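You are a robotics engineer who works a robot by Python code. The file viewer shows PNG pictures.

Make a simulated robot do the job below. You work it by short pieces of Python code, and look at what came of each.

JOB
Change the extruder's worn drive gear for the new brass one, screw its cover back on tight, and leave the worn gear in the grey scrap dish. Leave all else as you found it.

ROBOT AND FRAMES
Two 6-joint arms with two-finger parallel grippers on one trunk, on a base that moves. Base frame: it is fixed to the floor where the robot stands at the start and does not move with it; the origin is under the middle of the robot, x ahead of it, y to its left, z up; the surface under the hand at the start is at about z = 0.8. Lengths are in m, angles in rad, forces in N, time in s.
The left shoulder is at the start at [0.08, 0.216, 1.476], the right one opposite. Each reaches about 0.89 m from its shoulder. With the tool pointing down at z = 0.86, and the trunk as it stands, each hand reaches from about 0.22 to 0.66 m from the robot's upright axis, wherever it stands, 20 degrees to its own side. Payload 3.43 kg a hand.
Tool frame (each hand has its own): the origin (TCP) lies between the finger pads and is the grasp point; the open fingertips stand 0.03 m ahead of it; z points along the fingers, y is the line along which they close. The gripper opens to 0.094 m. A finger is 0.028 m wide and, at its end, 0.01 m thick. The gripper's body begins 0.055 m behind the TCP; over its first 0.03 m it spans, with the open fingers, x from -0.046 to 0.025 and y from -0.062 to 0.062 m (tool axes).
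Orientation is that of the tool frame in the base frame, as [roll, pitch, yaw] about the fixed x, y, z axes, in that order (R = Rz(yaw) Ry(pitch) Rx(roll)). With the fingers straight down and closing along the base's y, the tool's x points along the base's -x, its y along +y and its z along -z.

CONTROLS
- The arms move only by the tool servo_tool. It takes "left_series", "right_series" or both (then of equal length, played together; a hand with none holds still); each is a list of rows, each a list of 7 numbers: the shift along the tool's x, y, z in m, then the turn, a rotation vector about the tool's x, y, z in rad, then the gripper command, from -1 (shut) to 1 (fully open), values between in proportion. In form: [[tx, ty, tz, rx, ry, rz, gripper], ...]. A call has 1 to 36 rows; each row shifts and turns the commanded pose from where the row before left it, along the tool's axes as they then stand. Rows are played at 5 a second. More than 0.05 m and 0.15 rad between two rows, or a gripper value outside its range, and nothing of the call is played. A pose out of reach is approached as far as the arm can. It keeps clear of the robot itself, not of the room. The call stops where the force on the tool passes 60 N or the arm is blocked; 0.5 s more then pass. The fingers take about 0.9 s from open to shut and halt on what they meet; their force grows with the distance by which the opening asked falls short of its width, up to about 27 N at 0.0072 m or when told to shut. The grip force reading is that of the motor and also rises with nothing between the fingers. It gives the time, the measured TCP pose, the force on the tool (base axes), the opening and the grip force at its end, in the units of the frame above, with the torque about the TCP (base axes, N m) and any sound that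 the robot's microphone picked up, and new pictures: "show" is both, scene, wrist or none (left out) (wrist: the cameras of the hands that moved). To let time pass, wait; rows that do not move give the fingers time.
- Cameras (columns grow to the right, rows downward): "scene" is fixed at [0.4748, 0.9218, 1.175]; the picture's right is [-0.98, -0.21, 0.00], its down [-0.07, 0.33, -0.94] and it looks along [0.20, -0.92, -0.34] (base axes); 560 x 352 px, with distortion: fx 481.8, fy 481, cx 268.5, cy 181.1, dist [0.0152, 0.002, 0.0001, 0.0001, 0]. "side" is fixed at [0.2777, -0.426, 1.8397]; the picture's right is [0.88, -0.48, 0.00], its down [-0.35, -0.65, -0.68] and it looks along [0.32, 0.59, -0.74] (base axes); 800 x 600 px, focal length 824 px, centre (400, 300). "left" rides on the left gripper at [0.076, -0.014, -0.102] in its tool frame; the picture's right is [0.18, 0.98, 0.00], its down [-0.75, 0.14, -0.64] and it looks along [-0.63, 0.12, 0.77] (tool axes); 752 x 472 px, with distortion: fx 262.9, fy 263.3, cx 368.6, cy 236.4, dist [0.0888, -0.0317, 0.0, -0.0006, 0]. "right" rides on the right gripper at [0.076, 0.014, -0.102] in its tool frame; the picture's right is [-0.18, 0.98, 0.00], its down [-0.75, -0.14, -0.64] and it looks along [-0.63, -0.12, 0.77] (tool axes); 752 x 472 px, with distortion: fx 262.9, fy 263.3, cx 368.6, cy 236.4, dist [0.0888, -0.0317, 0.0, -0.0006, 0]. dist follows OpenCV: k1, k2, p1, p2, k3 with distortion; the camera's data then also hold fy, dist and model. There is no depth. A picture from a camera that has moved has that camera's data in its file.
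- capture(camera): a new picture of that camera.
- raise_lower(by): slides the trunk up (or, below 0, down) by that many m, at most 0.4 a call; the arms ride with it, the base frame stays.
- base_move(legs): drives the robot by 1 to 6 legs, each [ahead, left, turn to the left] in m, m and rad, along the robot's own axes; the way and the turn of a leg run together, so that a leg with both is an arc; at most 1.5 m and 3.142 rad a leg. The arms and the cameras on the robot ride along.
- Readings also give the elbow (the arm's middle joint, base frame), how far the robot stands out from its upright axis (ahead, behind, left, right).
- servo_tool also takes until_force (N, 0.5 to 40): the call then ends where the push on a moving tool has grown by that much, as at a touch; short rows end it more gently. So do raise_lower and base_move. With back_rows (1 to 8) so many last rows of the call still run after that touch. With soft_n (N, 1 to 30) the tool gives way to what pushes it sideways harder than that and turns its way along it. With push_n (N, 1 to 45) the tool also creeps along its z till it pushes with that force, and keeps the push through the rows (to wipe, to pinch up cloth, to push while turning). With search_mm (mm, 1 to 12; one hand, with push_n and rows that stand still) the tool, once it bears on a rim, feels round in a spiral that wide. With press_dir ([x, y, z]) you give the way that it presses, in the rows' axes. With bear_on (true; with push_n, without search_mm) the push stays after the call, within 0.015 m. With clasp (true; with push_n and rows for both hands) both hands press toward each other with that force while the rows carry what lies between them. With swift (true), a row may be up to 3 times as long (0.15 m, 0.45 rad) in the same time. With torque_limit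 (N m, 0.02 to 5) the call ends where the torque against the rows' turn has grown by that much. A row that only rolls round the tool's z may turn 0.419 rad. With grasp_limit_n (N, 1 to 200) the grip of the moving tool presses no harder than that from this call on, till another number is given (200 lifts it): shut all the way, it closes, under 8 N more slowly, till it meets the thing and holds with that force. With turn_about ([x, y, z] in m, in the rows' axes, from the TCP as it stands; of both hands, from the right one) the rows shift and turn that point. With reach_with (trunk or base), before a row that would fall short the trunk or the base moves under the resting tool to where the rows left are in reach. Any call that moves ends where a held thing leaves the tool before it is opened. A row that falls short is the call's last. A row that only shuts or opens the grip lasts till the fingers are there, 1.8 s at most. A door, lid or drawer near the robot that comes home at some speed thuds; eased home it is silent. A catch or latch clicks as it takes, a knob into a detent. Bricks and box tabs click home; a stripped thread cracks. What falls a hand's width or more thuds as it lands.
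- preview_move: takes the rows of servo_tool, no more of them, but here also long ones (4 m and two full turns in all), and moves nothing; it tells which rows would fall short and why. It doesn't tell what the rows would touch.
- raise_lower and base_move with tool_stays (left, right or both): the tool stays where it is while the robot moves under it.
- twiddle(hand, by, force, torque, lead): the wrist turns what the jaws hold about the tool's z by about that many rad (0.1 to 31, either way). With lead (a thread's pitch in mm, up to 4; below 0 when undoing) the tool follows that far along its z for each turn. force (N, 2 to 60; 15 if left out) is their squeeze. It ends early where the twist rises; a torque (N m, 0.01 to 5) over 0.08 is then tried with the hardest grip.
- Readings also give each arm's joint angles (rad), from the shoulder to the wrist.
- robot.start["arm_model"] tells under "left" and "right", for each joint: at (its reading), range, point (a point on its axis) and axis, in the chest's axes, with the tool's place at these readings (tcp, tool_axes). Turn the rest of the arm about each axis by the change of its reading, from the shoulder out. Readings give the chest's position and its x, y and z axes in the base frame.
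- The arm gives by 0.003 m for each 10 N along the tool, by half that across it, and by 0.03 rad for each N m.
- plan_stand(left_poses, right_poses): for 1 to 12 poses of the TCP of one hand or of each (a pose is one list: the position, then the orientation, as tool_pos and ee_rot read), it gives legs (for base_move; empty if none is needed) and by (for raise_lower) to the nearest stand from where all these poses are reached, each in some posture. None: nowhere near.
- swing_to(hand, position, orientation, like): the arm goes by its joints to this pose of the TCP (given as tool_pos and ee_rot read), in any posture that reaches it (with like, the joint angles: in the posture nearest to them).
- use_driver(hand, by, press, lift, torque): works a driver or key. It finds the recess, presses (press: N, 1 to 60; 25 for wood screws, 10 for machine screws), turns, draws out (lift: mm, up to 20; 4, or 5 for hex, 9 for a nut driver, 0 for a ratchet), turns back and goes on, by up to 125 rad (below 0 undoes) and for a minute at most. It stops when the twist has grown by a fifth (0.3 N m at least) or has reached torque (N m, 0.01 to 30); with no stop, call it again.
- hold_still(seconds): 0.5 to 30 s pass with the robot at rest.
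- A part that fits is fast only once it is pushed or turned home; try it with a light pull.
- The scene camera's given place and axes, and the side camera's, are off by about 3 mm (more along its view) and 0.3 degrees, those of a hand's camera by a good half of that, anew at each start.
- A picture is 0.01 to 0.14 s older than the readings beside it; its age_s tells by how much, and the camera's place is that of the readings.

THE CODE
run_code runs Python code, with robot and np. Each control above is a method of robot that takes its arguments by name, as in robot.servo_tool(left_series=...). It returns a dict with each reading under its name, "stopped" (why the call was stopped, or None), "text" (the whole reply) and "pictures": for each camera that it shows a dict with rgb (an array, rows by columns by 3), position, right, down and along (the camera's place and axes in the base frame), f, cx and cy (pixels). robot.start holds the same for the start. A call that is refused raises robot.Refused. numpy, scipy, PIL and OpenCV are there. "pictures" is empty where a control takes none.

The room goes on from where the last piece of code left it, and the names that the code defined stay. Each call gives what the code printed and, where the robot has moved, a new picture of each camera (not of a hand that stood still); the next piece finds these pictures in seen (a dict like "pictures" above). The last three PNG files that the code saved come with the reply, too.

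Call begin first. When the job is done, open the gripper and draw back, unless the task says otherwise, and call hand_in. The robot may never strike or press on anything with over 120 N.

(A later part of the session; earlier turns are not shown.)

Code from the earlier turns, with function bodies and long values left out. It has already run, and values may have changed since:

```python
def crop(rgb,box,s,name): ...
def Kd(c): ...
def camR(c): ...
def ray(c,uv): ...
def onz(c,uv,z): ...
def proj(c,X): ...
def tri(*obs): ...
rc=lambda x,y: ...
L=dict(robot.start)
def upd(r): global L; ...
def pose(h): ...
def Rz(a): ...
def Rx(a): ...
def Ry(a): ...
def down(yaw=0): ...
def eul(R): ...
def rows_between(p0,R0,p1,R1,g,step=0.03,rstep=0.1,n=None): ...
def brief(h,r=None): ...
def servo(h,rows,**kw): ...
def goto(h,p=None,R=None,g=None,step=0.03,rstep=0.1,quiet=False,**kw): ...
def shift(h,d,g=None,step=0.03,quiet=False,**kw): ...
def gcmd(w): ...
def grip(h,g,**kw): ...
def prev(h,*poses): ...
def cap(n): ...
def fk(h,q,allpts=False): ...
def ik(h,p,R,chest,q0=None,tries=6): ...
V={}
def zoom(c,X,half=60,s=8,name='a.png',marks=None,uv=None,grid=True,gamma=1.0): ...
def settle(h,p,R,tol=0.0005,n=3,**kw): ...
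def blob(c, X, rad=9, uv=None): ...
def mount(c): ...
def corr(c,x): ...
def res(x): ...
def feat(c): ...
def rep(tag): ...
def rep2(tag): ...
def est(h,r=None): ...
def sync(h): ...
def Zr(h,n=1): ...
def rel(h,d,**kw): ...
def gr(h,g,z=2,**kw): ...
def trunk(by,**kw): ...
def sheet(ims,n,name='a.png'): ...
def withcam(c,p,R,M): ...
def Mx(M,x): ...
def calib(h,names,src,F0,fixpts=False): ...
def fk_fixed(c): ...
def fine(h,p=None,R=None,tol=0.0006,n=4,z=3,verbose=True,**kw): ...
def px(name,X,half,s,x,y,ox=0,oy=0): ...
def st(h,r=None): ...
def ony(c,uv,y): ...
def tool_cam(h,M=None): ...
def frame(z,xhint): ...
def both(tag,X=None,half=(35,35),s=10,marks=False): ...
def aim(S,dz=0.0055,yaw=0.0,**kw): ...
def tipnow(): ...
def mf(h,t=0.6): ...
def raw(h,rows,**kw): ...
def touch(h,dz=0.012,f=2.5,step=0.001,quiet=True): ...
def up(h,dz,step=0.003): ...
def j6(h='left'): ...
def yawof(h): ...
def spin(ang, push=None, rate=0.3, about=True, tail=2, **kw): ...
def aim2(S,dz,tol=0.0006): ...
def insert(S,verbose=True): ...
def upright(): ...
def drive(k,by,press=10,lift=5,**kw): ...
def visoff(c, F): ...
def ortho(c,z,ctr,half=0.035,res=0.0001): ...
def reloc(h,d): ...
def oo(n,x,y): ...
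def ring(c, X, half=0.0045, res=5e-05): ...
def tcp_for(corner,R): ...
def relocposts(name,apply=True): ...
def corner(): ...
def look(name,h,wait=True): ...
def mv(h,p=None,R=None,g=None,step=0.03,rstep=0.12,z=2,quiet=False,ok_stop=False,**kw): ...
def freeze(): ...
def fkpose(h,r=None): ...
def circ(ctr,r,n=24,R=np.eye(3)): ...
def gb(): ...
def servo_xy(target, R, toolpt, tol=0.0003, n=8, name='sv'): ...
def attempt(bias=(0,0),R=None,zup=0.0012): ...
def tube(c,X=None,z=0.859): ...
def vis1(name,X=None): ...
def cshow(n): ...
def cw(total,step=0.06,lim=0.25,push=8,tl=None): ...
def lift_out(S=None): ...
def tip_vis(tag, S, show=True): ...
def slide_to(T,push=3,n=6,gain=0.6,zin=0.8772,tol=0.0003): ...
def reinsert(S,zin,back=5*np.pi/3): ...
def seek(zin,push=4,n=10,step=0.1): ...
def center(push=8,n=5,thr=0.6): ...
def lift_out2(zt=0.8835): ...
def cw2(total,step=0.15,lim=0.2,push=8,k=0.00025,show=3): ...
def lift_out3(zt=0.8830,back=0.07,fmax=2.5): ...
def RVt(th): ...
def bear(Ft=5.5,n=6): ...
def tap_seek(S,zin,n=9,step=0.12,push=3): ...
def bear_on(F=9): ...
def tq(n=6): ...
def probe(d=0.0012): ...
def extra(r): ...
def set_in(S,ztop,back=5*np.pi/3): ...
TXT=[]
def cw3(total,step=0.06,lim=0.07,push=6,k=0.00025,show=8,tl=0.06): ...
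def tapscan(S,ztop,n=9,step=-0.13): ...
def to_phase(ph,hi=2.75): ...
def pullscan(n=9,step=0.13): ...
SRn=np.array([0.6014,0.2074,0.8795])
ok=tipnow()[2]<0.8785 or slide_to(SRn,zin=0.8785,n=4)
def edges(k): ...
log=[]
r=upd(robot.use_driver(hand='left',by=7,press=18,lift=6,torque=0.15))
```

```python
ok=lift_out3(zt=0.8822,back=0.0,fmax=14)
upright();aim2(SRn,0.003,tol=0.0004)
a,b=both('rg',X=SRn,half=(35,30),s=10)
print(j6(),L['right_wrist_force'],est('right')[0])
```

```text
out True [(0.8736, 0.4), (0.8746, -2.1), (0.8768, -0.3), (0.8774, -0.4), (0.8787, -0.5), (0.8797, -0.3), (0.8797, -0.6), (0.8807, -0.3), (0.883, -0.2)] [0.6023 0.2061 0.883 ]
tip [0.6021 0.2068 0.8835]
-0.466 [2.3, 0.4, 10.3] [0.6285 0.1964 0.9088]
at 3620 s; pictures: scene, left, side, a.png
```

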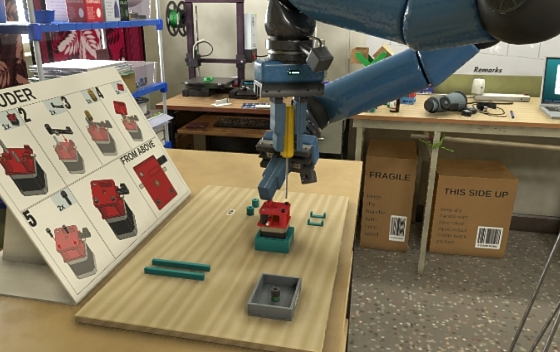

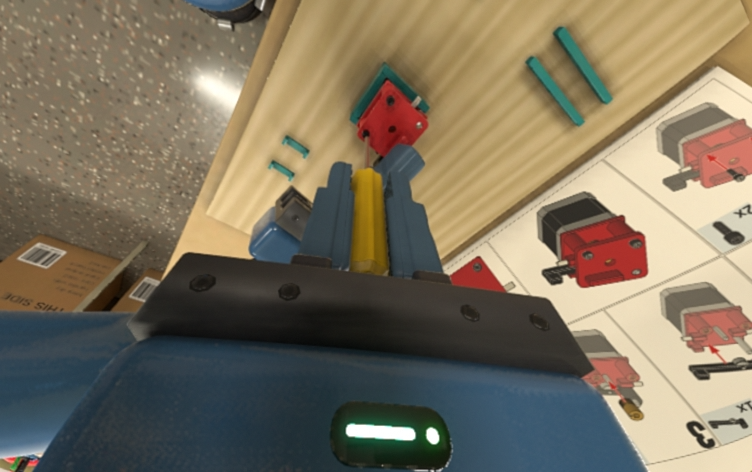

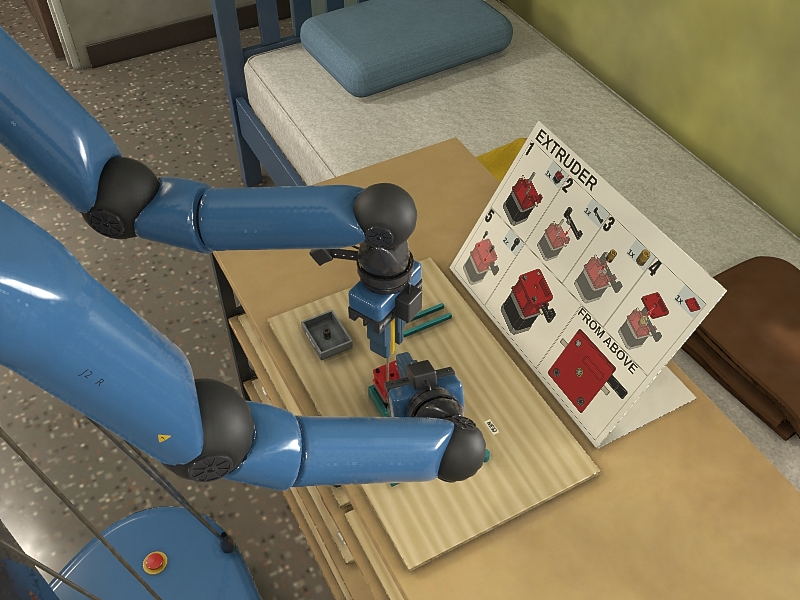

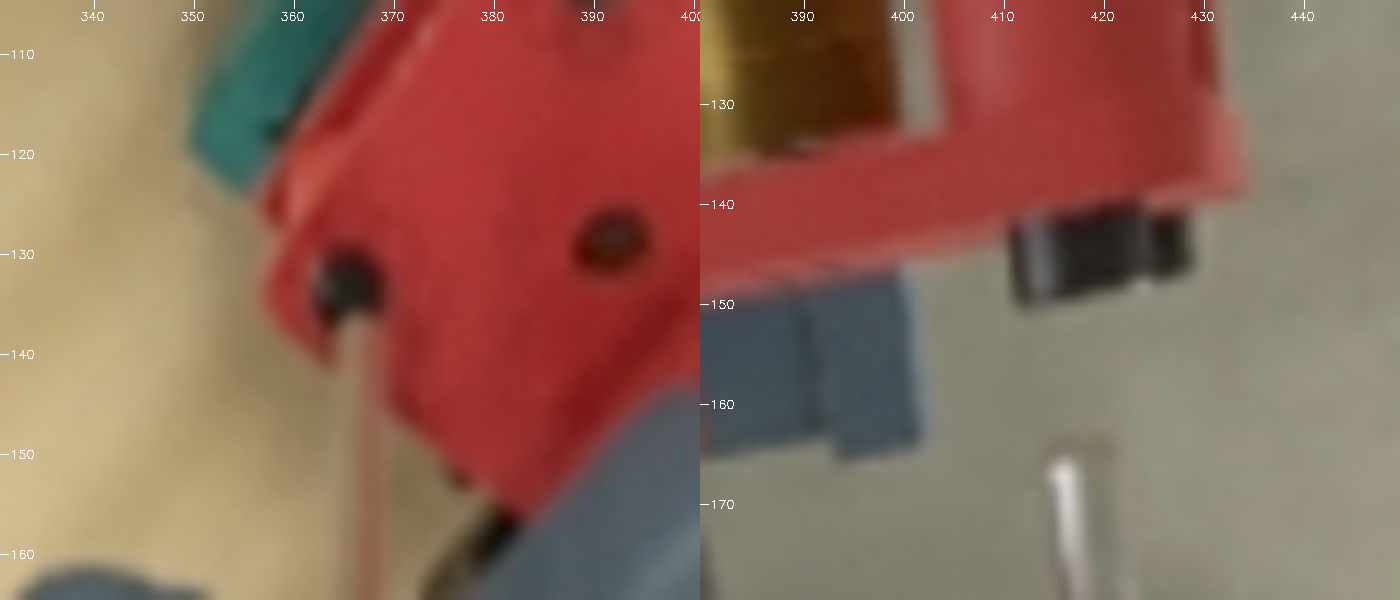

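```python
TIP=np.array([-0.0008,0,0.1141])
def put_in(S,ph,hi=2.75,ztop=0.8795):
    to_phase(ph,hi=hi);aim2(np.array([S[0],S[1],ztop]),0.002,tol=0.0004)
    r=touch('left',0.008,f=2.0);servo('left',Zr('left',6),push_n=3);print('put',j6(),tipnow(),L['left_mean force'])
    ok=tipnow()[2]<0.8784 or slide_to(S,zin=0.8784,n=4)
    if ok: center(push=4,n=3,thr=0.6)
    return ok
ok=put_in(SRn,0.82);print(ok)
if ok:
    servo('left',Zr('left',8),push_n=12);print(tipnow())
    for rate,n in ((0.1,8),(0.2,6),(0.3,6)):
        j0=j6()
        r=servo('left',[[0,0,0,0,0,rate/2,-1.]]+[[0,0,0,0,0,rate,-1.]]*n,push_n=12,torque_limit=0.05)
        print(rate,'turned %.2f'%(j0-j6()),r['stopped'],extra(r),tipnow(),L['left_wrist_force'],L['left_torque'])
        if j6()<-1.0: break
    sync('left')
```

```text
put 1.868 [0.6013 0.2073 0.8785] [-0.56, 0.75, 0.59]
False
at 3630 s; pictures: scene, left, side
```

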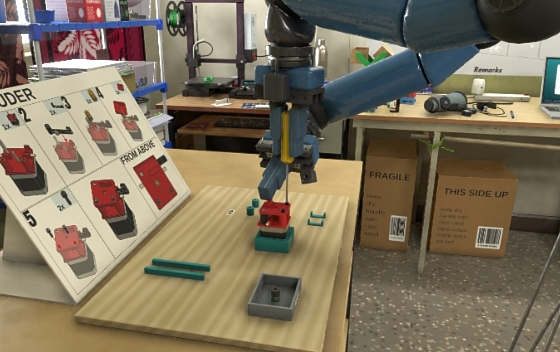

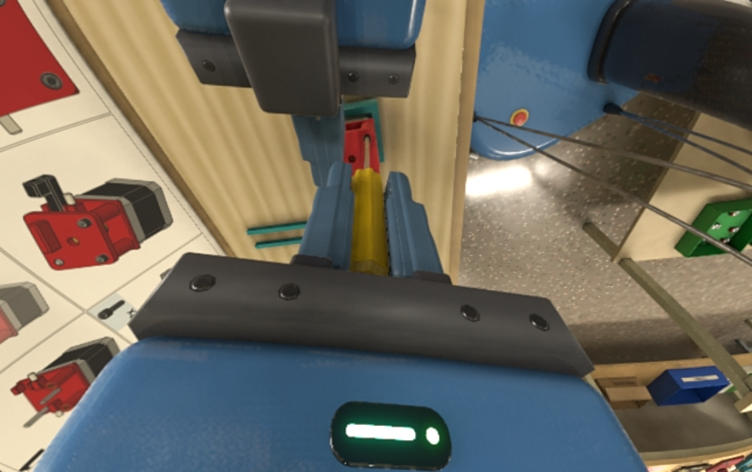

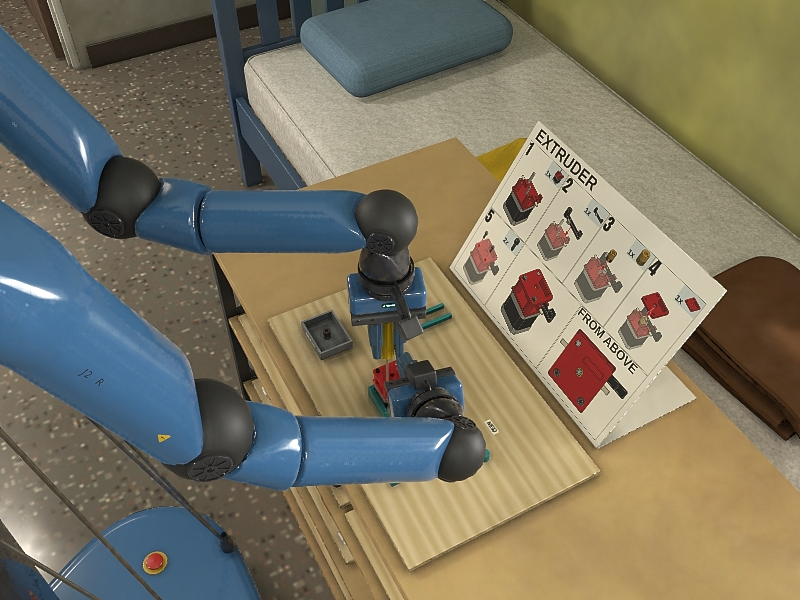

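```python
servo('left',Zr('left',8),push_n=4);print(tipnow(),L['left_mean force'])
ok=tipnow()[2]<0.8785 or seek(0.8785,push=4,n=8)
if ok:
    center(push=4,n=3,thr=0.6)
    servo('left',Zr('left',8),push_n=12);print(tipnow())
    for rate,n in ((0.1,8),(0.2,6),(0.3,6)):
        j0=j6()
        r=servo('left',[[0,0,0,0,0,rate/2,-1.]]+[[0,0,0,0,0,rate,-1.]]*n,push_n=12,torque_limit=0.05)
        print(rate,'turned %.2f'%(j0-j6()),r['stopped'],extra(r),tipnow(),L['left_wrist_force'],L['left_torque'])
        if j6()<-0.8: break
    sync('left')
print(j6())
```

```text
[0.6006 0.2077 0.878 ] [-1.61, 1.74, 3.57]
  c [0.601  0.2069 0.8785] [-1.49  1.64  3.34] [ 0.2   0.06 -0.01]
  c [0.6013 0.2079 0.8782] [0.29 0.94 3.76] [0.04 0.07 0.02]
  c [0.6009 0.2074 0.8782] [-0.69  0.34  3.31] [0.1  0.02 0.  ]
[0.6006 0.2074 0.878 ]
0.1 turned 0.85 None [] [0.6006 0.2073 0.8783] [-1.0, 0.0, 12.1] [0.1, 0.17, 0.0]
0.2 turned 1.30 None [] [0.6009 0.2074 0.8781] [-1.1, 1.8, 11.5] [0.18, 0.03, 0.07]
0.3 turned 1.95 None [] [0.6008 0.2069 0.8786] [0.9, 2.1, 10.5] [0.15, -0.02, 0.0]
-2.227
at 3648 s; pictures: scene, left, side
```

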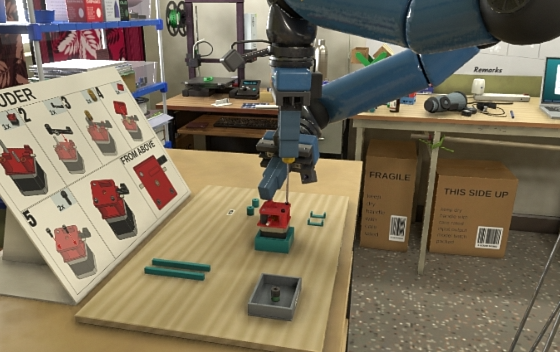

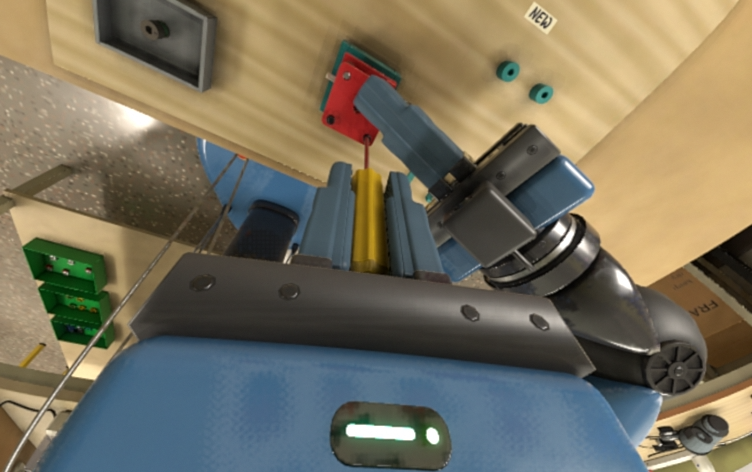

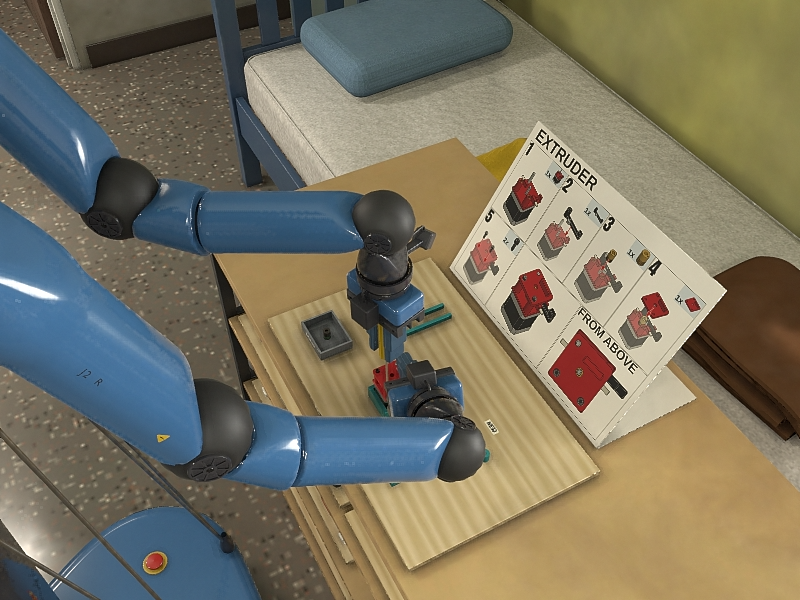

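```python
ok=lift_out3(zt=0.8822,back=0.0,fmax=14)
def put_in(S,ph,hi=2.75,ztop=0.8797):
    to_phase(ph,hi=hi);aim2(np.array([S[0],S[1],ztop]),0.002,tol=0.0004)
    r=touch('left',0.008,f=2.0);servo('left',Zr('left',12),push_n=3);print('put',j6(),tipnow(),L['left_mean force'])
    ok=tipnow()[2]<0.8787 or slide_to(S,zin=0.8787,n=4) or seek(0.8787,push=3,n=8)
    if ok: center(push=4,n=3,thr=0.6)
    return ok
SRn=np.array([0.6009,0.2074,0.8797])
ok=ok and put_in(SRn,0.82);print(ok)
if ok:
    servo('left',Zr('left',12),push_n=22);print(tipnow(),L['left_mean force'])
    hit,D=cw3(2.2,step=0.07,lim=0.2,tl=0.2,show=5,push=22);print(np.round(D[:,2],2))
    servo('left',Zr('left',20),push_n=3);print(tipnow(),L['left_mean force'])
a,b=both('rh',X=SRn,half=(35,30),s=10)
```

```text
out True [(0.8779, 0.1), (0.879, -0.5), (0.8799, -0.2), (0.8813, -0.5), (0.8815, -0.6), (0.8831, -0.2)] [0.6001 0.2082 0.8831]
put 1.869 [0.6005 0.2053 0.8815] [-0.1, 0.01, 2.52]
[0.6005 0.2062 0.8811] [-0.4, -1.0, 3.9] [-0.13, 0.03, -0.01]  
[0.6005 0.2077 0.8782] [-0.7, 0.0, 0.7] [-0.03, 0.05, 0.01]  
in
  c [0.6008 0.2077 0.8788] [-0.16  0.17  3.79] [ 0.04  0.   -0.02]
True
[0.601  0.2071 0.8784] [-1.14, 0.97, 19.97]
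j6 1.805 [0.6001 0.2071 0.8781] F [-1.97  1.6  21.19] T [0.2, 0.09, -0.02] 0.019  
j6 1.449 [0.6008 0.2075 0.8779] F [-0.52  0.55 21.04] T [0.15, 0.07, 0.01] 0.019  
j6 1.100 [0.6001 0.2073 0.8777] F [-0.45  0.75 21.27] T [0.22, -0.01, -0.02] 0.019  
j6 0.749 [0.6002 0.2077 0.8777] F [-0.01  0.09 21.87] T [-0.04, -0.08, -0.01] 0.019  
j6 0.398 [0.6007 0.2068 0.8786] F [-0.73  0.08 21.71] T [0.04, -0.01, 0.04] 0.019  
j6 0.047 [0.6005 0.2072 0.8786] F [ 0.25  0.25 21.79] T [0.13, -0.07, 0.04] 0.019  
j6 -0.307 [0.5999 0.2073 0.8778] F [ 0.43  0.2  21.99] T [0.01, -0.05, 0.06] 0.019  
j6 -0.307 mean z 0.8781 / 0.8781 mean Tz 0.010 / 0.043
[-0.02  0.03  0.04 -0.02  0.01  0.01  0.02 -0.01 -0.01  0.02 -0.02  0.01  0.03  0.04  0.02 -0.01  0.04  0.01  0.02  0.03  0.04  0.01  0.05  0.02  0.06  0.04  0.09  0.06  0.08  0.09  0.06]
[0.5995 0.2083 0.878 ] [2.7, -1.72, 3.27]
tip [0.6    0.2079 0.878 ]
at 3727 s; pictures: scene, left, side, a.png
```

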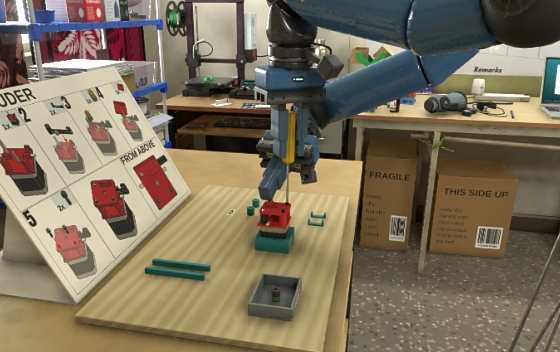

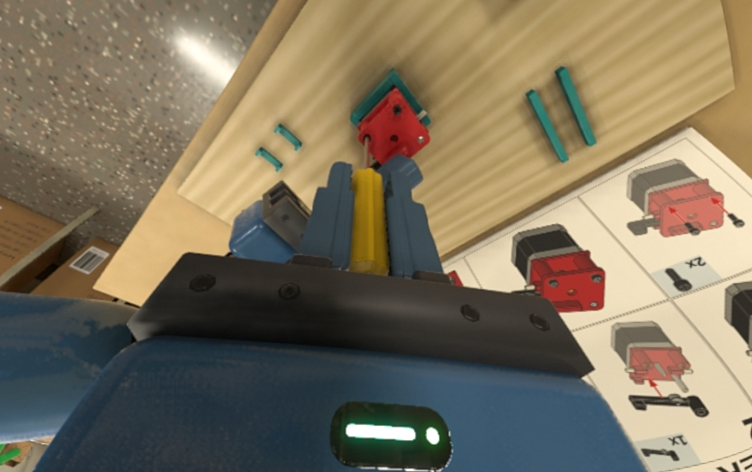

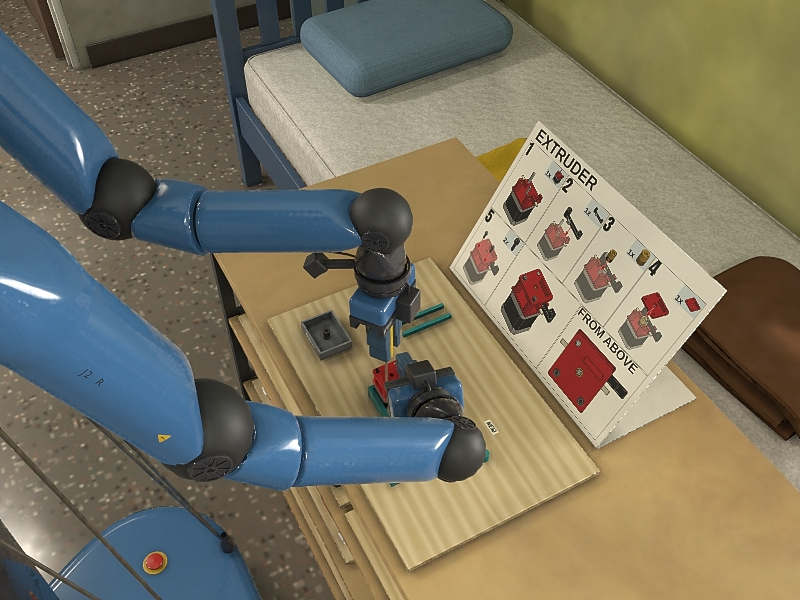

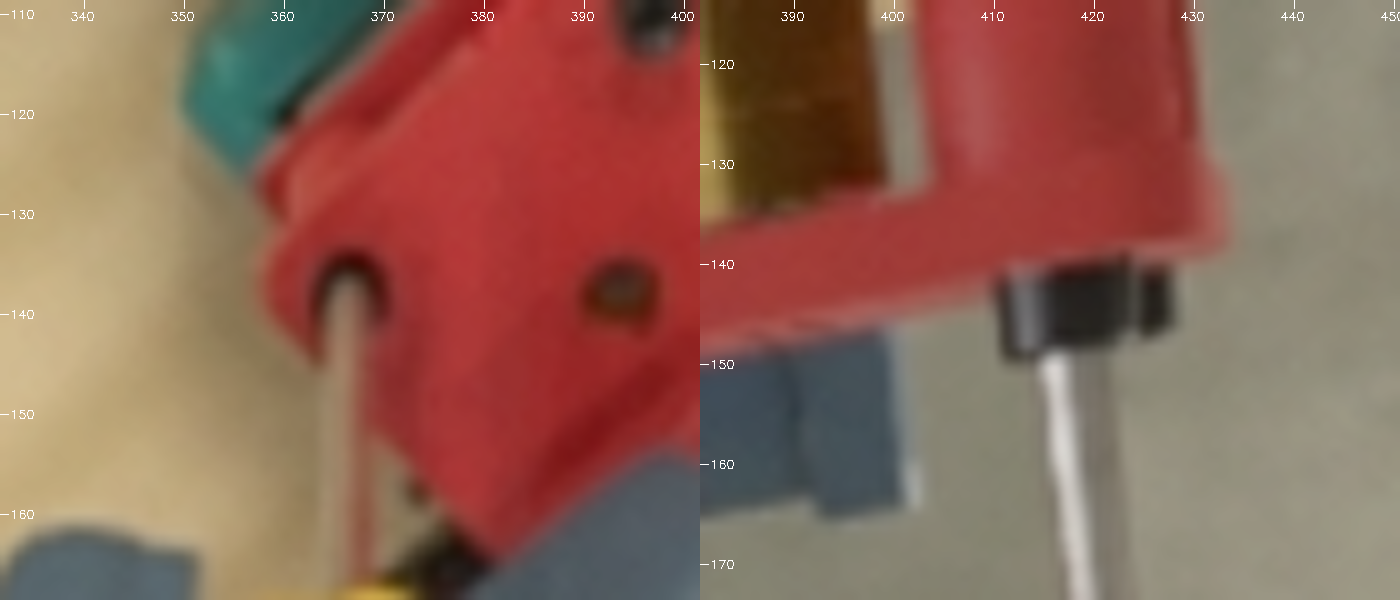

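```python
servo('left',Zr('left',14),push_n=22);print(tipnow(),L['left_mean force'],'T %.3f'%tq(6),L['right_wrist_force'])
def cw4(n,step=0.1,push=22,lim=0.25,m=4):
    F=np.zeros(3);out=[]
    for i in range(n):
        d=est('left')[1].T@np.array([F[0],F[1],0])*0.00025 if np.hypot(*F[:2])>0.8 else np.zeros(3)
        r=servo('left',[[*map(float,d/2),0,0,float(step/2),-1.]]*2+Zr('left',3),push_n=push,torque_limit=lim);TXT.append(r['text']);e=extra(r)
        F=np.array(L['left_mean force']) if 'left_mean force' in r else np.zeros(3);Fr=L['right_mean force'];t=tipnow();T=tq(m);out.append((j6(),T))
        print('j6 %.3f ph %.2f'%(j6(),j6()%(np.pi/3)),t,'F',F,'Tz %.3f'%T,'right',Fr,L['left_opening'],e or '')
        if abs(T)>lim or e or j6()<-2.8: break
    sync('left');return out
o=cw4(16)
servo('left',Zr('left',20),push_n=3);print(tipnow(),L['left_mean force'])
```

```text
[0.6002 0.2072 0.8783] [0.59, 0.29, 20.15] T 0.027 [4.1, 0.9, 8.2]
j6 -0.403 ph 0.64 [0.6002 0.2078 0.8778] F [ 0.34  0.83 21.12] Tz 0.010 right [2.33, -1.16, 8.67] 0.019 
j6 -0.510 ph 0.54 [0.5995 0.2082 0.8776] F [-0.07  0.02 21.83] Tz 0.050 right [2.98, -0.8, 8.73] 0.019 
j6 -0.607 ph 0.44 [0.5995 0.2081 0.8776] F [ 0.36  0.18 21.72] Tz 0.030 right [2.69, -1.13, 8.58] 0.019 
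j6 -0.709 ph 0.34 [0.5997 0.2079 0.8776] F [ 0.44  0.32 21.71] Tz 0.018 right [2.09, -0.98, 8.7] 0.019 
j6 -0.806 ph 0.24 [0.5996 0.2078 0.8779] F [ 0.74  0.04 21.55] Tz 0.028 right [2.69, -1.02, 8.44] 0.019 
j6 -0.902 ph 0.15 [0.6002 0.2073 0.8783] F [ 0.26  0.36 21.94] Tz 0.030 right [2.51, -1.65, 8.98] 0.019 
j6 -1.009 ph 0.04 [0.5993 0.2079 0.8777] F [ 0.09  0.25 21.6 ] Tz 0.033 right [2.46, -0.9, 9.04] 0.019 
j6 -1.110 ph 0.98 [0.6001 0.2073 0.8783] F [ 0.69  0.02 21.7 ] Tz 0.025 right [2.74, -0.61, 8.54] 0.019 
j6 -1.204 ph 0.89 [0.5997 0.2075 0.878 ] F [ 0.43  0.12 21.6 ] Tz 0.025 right [2.23, -0.94, 8.72] 0.019 
j6 -1.304 ph 0.79 [0.6003 0.2075 0.8783] F [ 0.71  0.36 21.37] Tz 0.015 right [2.25, -0.97, 8.78] 0.019 
j6 -1.400 ph 0.69 [0.6009 0.2073 0.8787] F [ 0.83  0.59 22.1 ] Tz 0.045 right [2.4, -0.86, 9.08] 0.019 
j6 -1.504 ph 0.59 [0.6    0.2073 0.8783] F [ 0.48  0.47 21.74] Tz 0.060 right [2.22, -0.98, 9.18] 0.019 
j6 -1.604 ph 0.49 [0.601  0.2078 0.8787] F [ 0.74  0.53 21.4 ] Tz 0.045 right [2.33, -1.05, 8.91] 0.019 
j6 -1.709 ph 0.39 [0.5998 0.2074 0.878 ] F [ 0.49  0.22 21.35] Tz 0.048 right [1.96, -1.12, 8.96] 0.019 
j6 -1.803 ph 0.29 [0.5997 0.2074 0.8779] F [ 0.5  -0.09 21.8 ] Tz 0.015 right [2.22, -0.9, 8.8] 0.019 
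j6 -1.908 ph 0.19 [0.6    0.2072 0.8783] F [ 0.61  0.11 21.83] Tz 0.038 right [2.37, -0.8, 8.81] 0.019 
[0.5999 0.2085 0.8781] [2.75, -2.29, 3.51]
at 3781 s; pictures: scene, left, side
```

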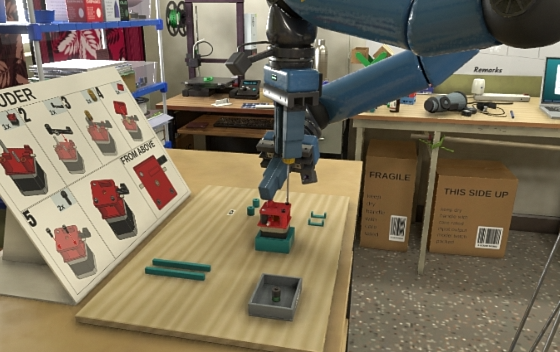

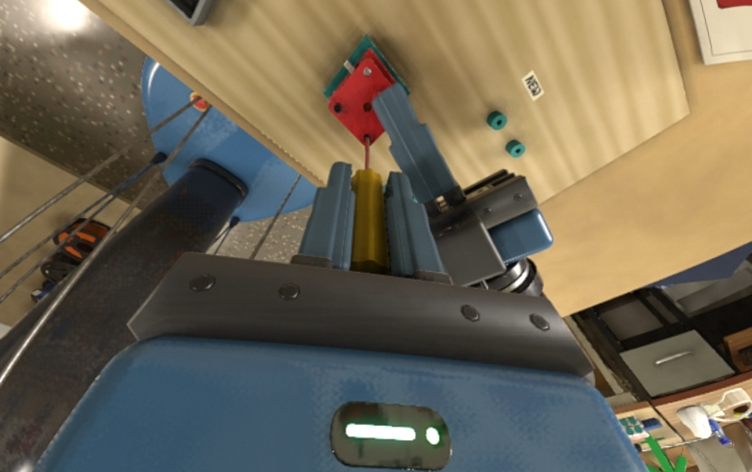

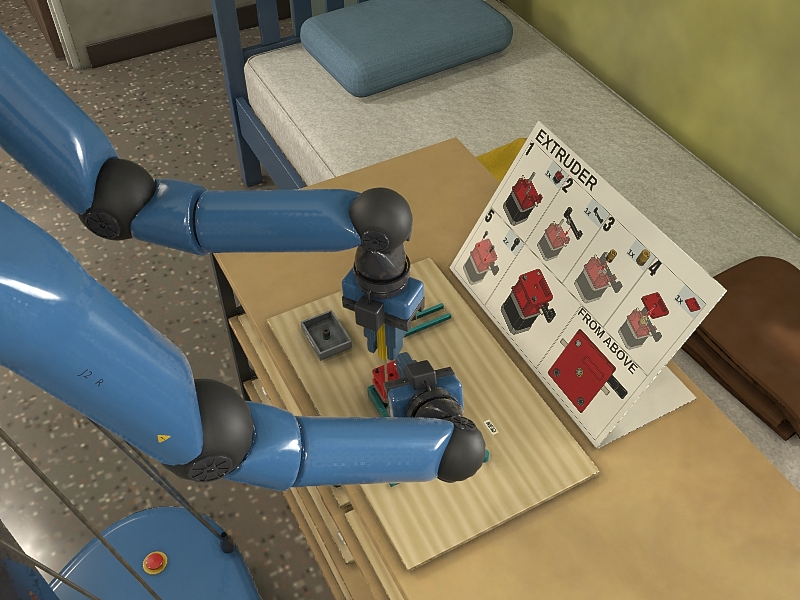

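```python
ok=lift_out3(zt=0.884,back=0.0,fmax=14)
if ok:
    upright();R=down(yawof('left'))
    SLn=np.array([0.6006,0.2385,0.8797])
    r=mv('left',SLn+[0,0,0.006]-R@TIP,R,step=0.004,until_force=3)
    to_phase(0.92,hi=2.75);aim2(SLn,0.003,tol=0.0004);print(j6(),tipnow(),L['right_wrist_force'])
    a,b=both('l0',X=SLn,half=(35,30),s=10)
```

```text
out True [(0.8783, 2.9), (0.8777, -2.5), (0.8781, -5.5), (0.8789, -8.1), (0.8788, -10.6), (0.8804, -12.2), (0.8843, -1.2), (0.8852, -0.7)] [0.6011 0.2076 0.8852]
left t 3800.8 p [0.6003 0.2378 1.0008] cmd-p [ 1.   1.1 -1. ] rot [-3.141  0.002  0.593] F [-0.4, -0.7, -0.3] T [0.04, -0.01, -0.01] open 0.019 gf 26.8 stop None
   > left_mean force: [0.39, -0.3, -0.25]
   > right_still pressing with: 9
1.967 [0.6009 0.2384 0.8827] [0.5, 1.3, 9.5]
tip [0.6004 0.2388 0.8827]
at 3809 s; pictures: scene, left, side, a.png
```

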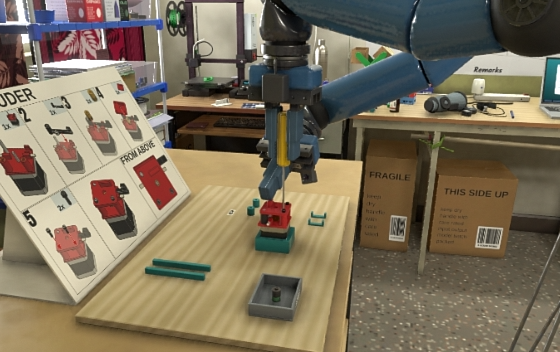

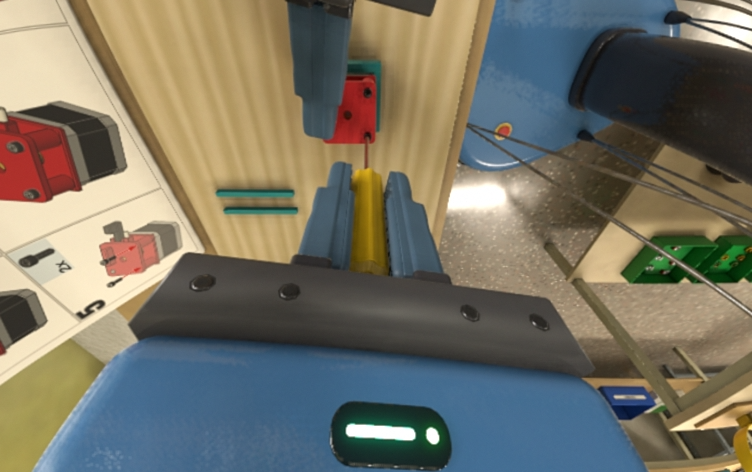

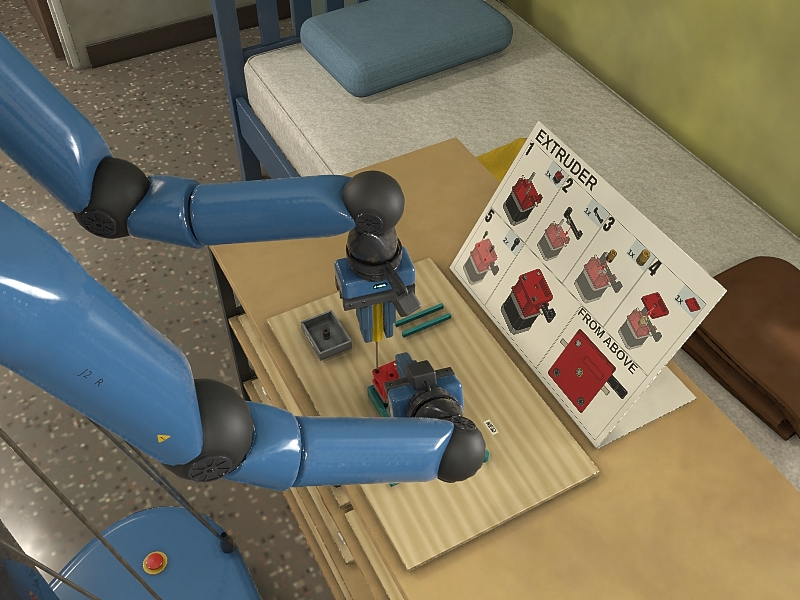

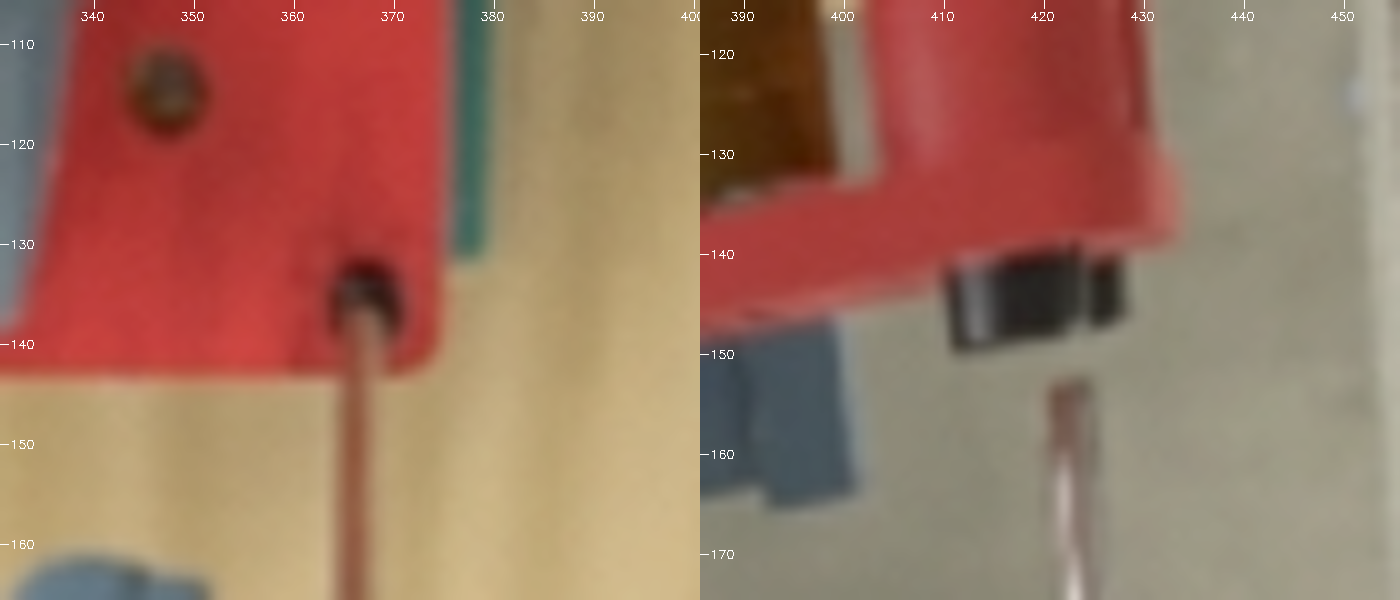

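```python
SLn=np.array([0.6002,0.2387,0.8797])
r=touch('left',0.008,f=2.0);servo('left',Zr('left',12),push_n=3);print('put',j6(),tipnow(),L['left_mean force'])
ok=tipnow()[2]<0.8787 or slide_to(SLn,zin=0.8787,n=4) or seek(0.8787,push=3,n=10);print(ok)
if ok:
    center(push=4,n=3,thr=0.6)
    servo('left',Zr('left',14),push_n=22);print(tipnow(),L['left_mean force'])
    o=cw4(36,m=3)
    servo('left',Zr('left',20),push_n=3);print(tipnow(),L['left_mean force'])
a,b=both('l1',X=SLn,half=(35,30),s=10)
```

```text
put 1.965 [0.6002 0.2384 0.8796] [-1.6, -0.24, 2.62]
j6 1.869 [0.6007 0.239  0.8779] [-2.3, 0.6, 3.9] [0.14, 0.29, 0.03]  
True
  c [0.6003 0.2384 0.8784] [-2.22  0.9   3.97] [0.02 0.19 0.  ]
  c [0.6   0.239 0.878] [-0.13 -0.3   3.29] [-0.02 -0.04  0.01]
[0.6005 0.2388 0.8778] [-1.92, 2.17, 20.29]
j6 1.770 ph 0.72 [0.6004 0.2385 0.8778] F [-2.29  2.67 21.47] Tz 0.003 right [1.34, -2.17, 8.54] 0.019 
j6 1.667 ph 0.62 [0.6002 0.2385 0.8782] F [-1.76  0.95 21.61] Tz 0.010 right [1.47, -1.2, 8.3] 0.019 
j6 1.569 ph 0.52 [0.5998 0.2388 0.8775] F [-1.88  1.44 21.31] Tz 0.000 right [1.12, -1.53, 8.63] 0.019 
j6 1.473 ph 0.43 [0.6004 0.2385 0.8782] F [-1.01  1.   21.4 ] Tz 0.020 right [0.9, -1.52, 8.71] 0.019 
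j6 1.374 ph 0.33 [0.6007 0.2389 0.8779] F [-1.03  1.21 21.22] Tz -0.003 right [1.51, -1.33, 8.82] 0.019 
j6 1.276 ph 0.23 [0.5997 0.2383 0.8778] F [-0.7   0.53 21.72] Tz 0.023 right [1.17, -1.05, 8.89] 0.019 
j6 1.169 ph 0.12 [0.6005 0.239  0.8781] F [-0.62  0.35 21.59] Tz 0.010 right [1.42, -1.53, 9.23] 0.019 
j6 1.077 ph 0.03 [0.5993 0.2386 0.8772] F [-0.45  1.01 22.04] Tz 0.010 right [1.12, -1.56, 9.0] 0.019 
j6 0.970 ph 0.97 [0.5998 0.2382 0.8779] F [-1.02  0.68 21.67] Tz 0.003 right [1.25, -1.11, 8.56] 0.019 
j6 0.876 ph 0.88 [0.6002 0.2387 0.8779] F [-0.28  0.96 22.25] Tz 0.010 right [1.4, -1.11, 8.84] 0.019 
j6 0.771 ph 0.77 [0.5995 0.2386 0.8776] F [-1.02  0.44 22.2 ] Tz -0.010 right [1.0, -1.02, 8.47] 0.019 
j6 0.670 ph 0.67 [0.6003 0.2389 0.8779] F [-0.59  0.78 21.59] Tz 0.003 right [1.11, -0.93, 8.85] 0.019 
j6 0.571 ph 0.57 [0.6001 0.2393 0.8776] F [ 0.18  0.13 21.91] Tz 0.017 right [0.79, -0.7, 8.62] 0.019 
j6 0.476 ph 0.48 [0.5999 0.2382 0.8778] F [ 0.43  1.31 21.02] Tz 0.013 right [0.79, -1.0, 9.14] 0.019 
j6 0.375 ph 0.38 [0.5997 0.2385 0.8778] F [ 0.39  0.64 21.4 ] Tz 0.000 right [0.95, -0.86, 9.04] 0.019 
j6 0.271 ph 0.27 [0.6001 0.2385 0.8778] F [-0.21  0.35 21.92] Tz 0.027 right [0.75, -0.56, 8.85] 0.019 
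j6 0.173 ph 0.17 [0.5995 0.2399 0.8772] F [ 0.28  0.88 21.94] Tz 0.033 right [0.59, -1.12, 8.8] 0.019 
j6 0.073 ph 0.07 [0.5999 0.2398 0.8775] F [-0.12  0.06 21.55] Tz 0.020 right [0.91, -0.47, 8.87] 0.019 
j6 -0.024 ph 1.02 [0.5995 0.2393 0.8772] F [-0.13  0.54 21.5 ] Tz 0.023 right [1.19, -1.26, 8.61] 0.019 
j6 -0.124 ph 0.92 [0.5999 0.2387 0.8778] F [ 0.21  1.22 21.46] Tz 0.037 right [0.69, -1.27, 8.55] 0.019 
j6 -0.230 ph 0.82 [0.5999 0.2387 0.8778] F [ 0.67  0.02 21.29] Tz 0.000 right [0.85, -0.46, 8.93] 0.019 
j6 -0.325 ph 0.72 [0.5993 0.2385 0.8773] F [ 0.25  0.29 21.37] Tz 0.020 right [0.8, -0.93, 8.94] 0.019 
j6 -0.429 ph 0.62 [0.6004 0.2384 0.8782] F [ 0.13  0.08 22.12] Tz 0.030 right [0.69, -0.62, 9.07] 0.019 
j6 -0.527 ph 0.52 [0.6002 0.2388 0.878 ] F [ 0.11  0.33 21.2 ] Tz 0.060 right [0.95, -0.96, 9.08] 0.019 
j6 -0.621 ph 0.43 [0.6002 0.2389 0.8776] F [-0.19  0.26 21.55] Tz -0.010 right [1.08, -0.67, 8.62] 0.019 
j6 -0.726 ph 0.32 [0.6    0.2388 0.8778] F [ 0.06  0.05 21.52] Tz 0.040 right [0.68, -0.65, 9.0] 0.019 
j6 -0.829 ph 0.22 [0.6003 0.2381 0.878 ] F [ 0.2  -0.08 21.57] Tz 0.027 right [0.99, -0.43, 8.37] 0.019 
j6 -0.927 ph 0.12 [0.6001 0.2386 0.8779] F [ 0.05  0.35 21.7 ] Tz 0.013 right [1.03, -0.89, 8.88] 0.019 
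j6 -1.030 ph 0.02 [0.6003 0.2384 0.878 ] F [ 0.11 -0.04 21.44] Tz 0.017 right [0.76, -0.91, 8.54] 0.019 
j6 -1.127 ph 0.97 [0.5997 0.2388 0.8776] F [ 0.17  0.16 21.44] Tz 0.010 right [0.95, -0.72, 8.95] 0.019 
j6 -1.229 ph 0.87 [0.5995 0.2391 0.8771] F [ 1.1   0.68 21.67] Tz 0.047 right [0.52, -0.8, 9.31] 0.019 
j6 -1.323 ph 0.77 [0.6004 0.239  0.878 ] F [ 0.35  0.89 21.36] Tz 0.020 right [1.05, -0.45, 9.17] 0.019 
j6 -1.428 ph 0.67 [0.5997 0.2387 0.8778] F [ 0.15 -0.06 21.5 ] Tz 0.030 right [0.79, -0.56, 8.5] 0.019 
j6 -1.529 ph 0.57 [0.5999 0.2385 0.8778] F [ 0.7  -0.16 21.28] Tz 0.033 right [0.73, -0.26, 8.88] 0.019 
j6 -1.625 ph 0.47 [0.6002 0.2391 0.8779] F [ 0.14 -0.05 21.17] Tz 0.037 right [0.69, -0.6, 9.07] 0.019 
j6 -1.728 ph 0.37 [0.5998 0.2393 0.8776] F [ 0.15 -0.09 21.36] Tz 0.023 right [1.01, -0.77, 8.55] 0.019 
[0.5988 0.2393 0.8772] [2.14, -2.53, 3.26]
tip [0.5988 0.2393 0.8772]
at 3907 s; pictures: scene, left, side, a.png
```

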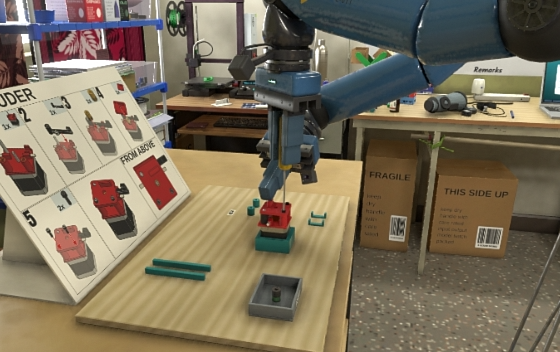

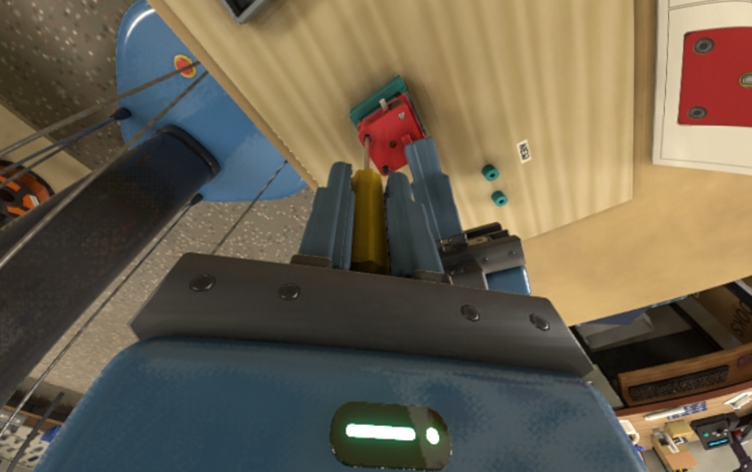

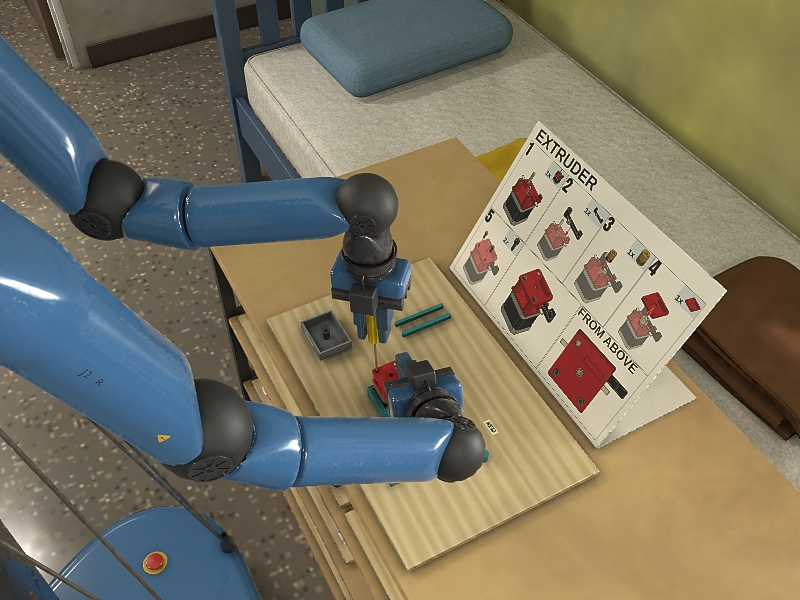

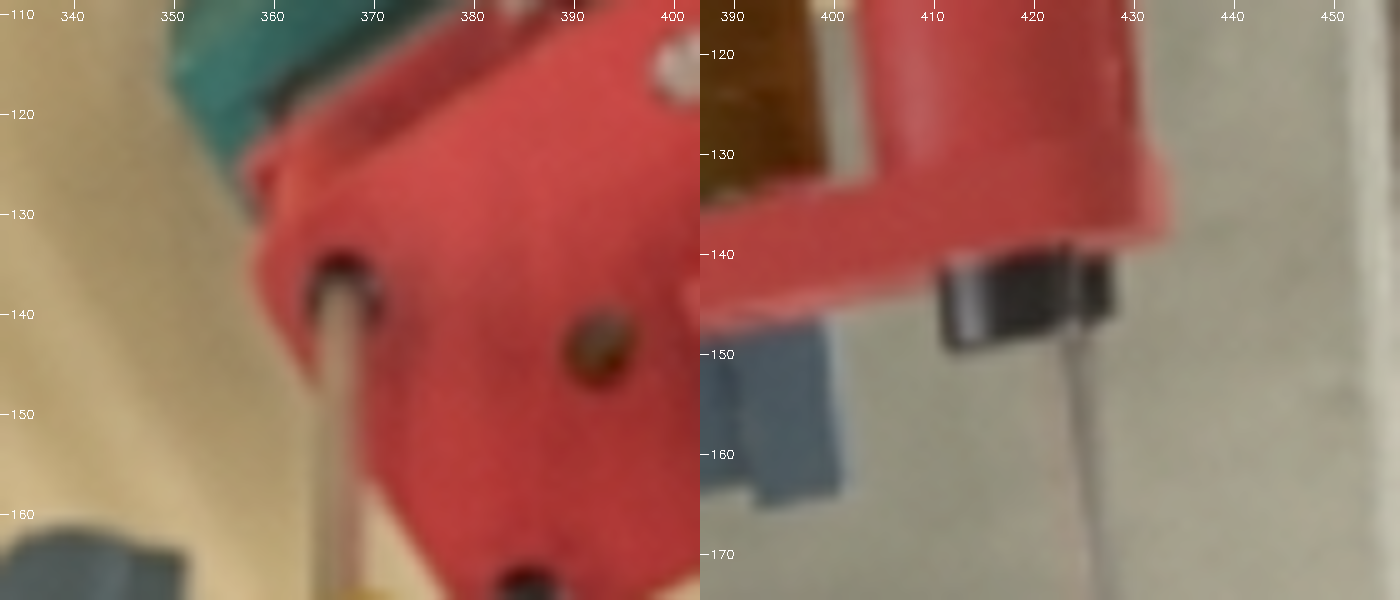

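```python
center(push=3,n=3,thr=0.6)
hit,D=cw3(0.55,step=0.11,lim=0.2,tl=None,show=9,push=4);print(j6()%(np.pi/3))
ok=lift_out3(zt=0.8825,back=0.0,fmax=14)
ok=ok and put_in(SLn,0.85,hi=2.0);print(ok)
if ok:
    servo('left',Zr('left',14),push_n=22);print(tipnow(),L['left_mean force'],'T %.3f'%tq(10))
    o=cw4(22,m=5);o=np.array(o);print(o[:11,1].mean(),o[11:,1].mean())
    servo('left',Zr('left',20),push_n=3);print(tipnow(),L['left_mean force'])
```

```text
c [0.5988 0.2393 0.8772] [ 2.32 -2.8   2.54] [-0.28 -0.23  0.02]
  c [0.6    0.2399 0.8777] [ 1.84 -0.49  2.87] [ 0.03 -0.26 -0.01]
  c [0.5997 0.2393 0.8775] [1.99 0.03 2.5 ] [ 0.   -0.21  0.02]
j6 -1.838 [0.6002 0.2392 0.8779] F [ 0.48 -0.86  3.52] T [-0.1, 0.02, 0.0] 0.019  
j6 -2.272 mean z 0.8777 / 0.8778 mean Tz 0.010 / -0.003
0.8695926535897931
out True [(0.8778, 0.2), (0.878, -3.1), (0.8791, -7.0), (0.8783, -8.8), (0.8789, -8.7), (0.8793, -11.4), (0.8797, -13.0), (0.8855, -1.5), (0.8854, -0.7)] [0.6008 0.2386 0.8854]
put 1.897 [0.5993 0.2387 0.8789] [-0.25, 0.23, 2.71]
[0.5993 0.2387 0.8789] [-0.7, -0.1, 3.3] [0.01, 0.05, 0.02]  
[0.6002 0.2389 0.8793] [-1.0, 1.6, 3.0] [0.1, 0.08, -0.02]  
j6 1.799 [0.5994 0.2387 0.879 ] [-0.6, 0.2, 2.9] [0.06, 0.08, 0.01]  
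j6 1.703 [0.6003 0.2393 0.8793] [-1.3, 0.9, 2.8] [0.04, 0.15, 0.03]  
j6 1.602 [0.5994 0.2388 0.8776] [-1.6, 0.3, 1.9] [0.09, 0.19, 0.01]  
  c [0.5993 0.2394 0.8773] [-1.76  0.33  2.76] [0.04 0.21 0.01]
  c [0.5995 0.2397 0.8773] [-1.61  0.39  3.49] [ 0.06  0.21 -0.01]
  c [0.6001 0.2389 0.878 ] [-0.58  0.46  3.81] [0.08 0.05 0.  ]
True
[0.5991 0.2394 0.877 ] [-1.26, 2.4, 19.91] T 0.029
j6 1.506 ph 0.46 [0.6006 0.2381 0.878 ] F [-1.44  1.88 21.14] Tz 0.006 right [1.08, -0.28, 8.7] 0.019 
j6 1.405 ph 0.36 [0.5997 0.2386 0.8776] F [-1.26  1.76 21.23] Tz 0.020 right [0.82, -0.4, 8.54] 0.019 
j6 1.307 ph 0.26 [0.5996 0.2378 0.8775] F [-1.23  0.65 21.29] Tz 0.022 right [1.09, 0.15, 8.32] 0.019 
j6 1.208 ph 0.16 [0.6    0.2383 0.8776] F [-1.59  0.42 21.88] Tz 0.012 right [0.93, -0.11, 9.08] 0.019 
j6 1.103 ph 0.06 [0.6003 0.2393 0.8776] F [-1.05  0.67 21.44] Tz 0.024 right [1.37, -0.29, 8.18] 0.019 
j6 1.004 ph 1.00 [0.5991 0.2385 0.8769] F [ 0.11  1.57 21.35] Tz 0.036 right [0.87, -0.18, 8.96] 0.019 
j6 0.909 ph 0.91 [0.5997 0.238  0.8776] F [-0.12  0.43 21.03] Tz 0.044 right [0.95, 0.12, 8.94] 0.019 
j6 0.803 ph 0.80 [0.6    0.238  0.8779] F [-1.03  0.78 21.79] Tz 0.028 right [0.55, -0.09, 8.61] 0.019 
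j6 0.702 ph 0.70 [0.5997 0.2394 0.8772] F [-0.59  0.34 21.03] Tz 0.030 right [0.43, 0.16, 9.08] 0.019 
j6 0.606 ph 0.61 [0.5996 0.2386 0.8772] F [ 0.03  1.64 21.25] Tz -0.004 right [0.78, -0.31, 8.95] 0.019 
j6 0.503 ph 0.50 [0.6004 0.238  0.878 ] F [-0.58  0.62 21.59] Tz 0.006 right [1.02, -0.39, 8.41] 0.019 
j6 0.405 ph 0.41 [0.5999 0.2393 0.8771] F [-0.01  0.65 22.01] Tz 0.020 right [0.77, -0.28, 8.57] 0.019 
j6 0.304 ph 0.30 [0.6001 0.2388 0.8777] F [ 0.25  0.39 21.49] Tz 0.042 right [0.67, -0.38, 9.22] 0.019 
j6 0.208 ph 0.21 [0.6006 0.239  0.8777] F [-0.29  0.26 21.4 ] Tz 0.008 right [0.92, -0.24, 8.22] 0.019 
j6 0.105 ph 0.10 [0.5997 0.2392 0.8772] F [-0.09  0.31 21.27] Tz 0.010 right [0.62, -0.22, 9.09] 0.019 
j6 0.005 ph 0.01 [0.5996 0.2396 0.877 ] F [ 0.1   0.31 21.2 ] Tz 0.048 right [0.88, -0.34, 9.08] 0.019 
j6 -0.099 ph 0.95 [0.6002 0.2387 0.8778] F [-0.01  0.16 21.37] Tz 0.016 right [1.24, -0.13, 9.02] 0.019 
j6 -0.192 ph 0.86 [0.6001 0.2387 0.8773] F [-0.15  1.49 21.41] Tz 0.030 right [0.7, -0.53, 8.61] 0.019 
j6 -0.297 ph 0.75 [0.5998 0.2383 0.8774] F [-0.29  0.31 21.68] Tz 0.022 right [0.92, -0.13, 9.04] 0.019 
j6 -0.398 ph 0.65 [0.6008 0.2387 0.878 ] F [-0.01  0.38 21.6 ] Tz 0.030 right [0.44, -0.04, 8.79] 0.019 
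j6 -0.497 ph 0.55 [0.5998 0.2387 0.8771] F [-0.04  0.66 21.53] Tz 0.016 right [0.73, -0.33, 8.93] 0.019 
j6 -0.597 ph 0.45 [0.6006 0.2387 0.878 ] F [-0.17  0.72 21.64] Tz 0.030 right [1.18, -0.06, 8.74] 0.019 
0.020363636363636365 0.02472727272727273
[0.5997 0.2388 0.8776] [2.13, -1.02, 3.67]
at 4045 s; pictures: scene, left, side
```

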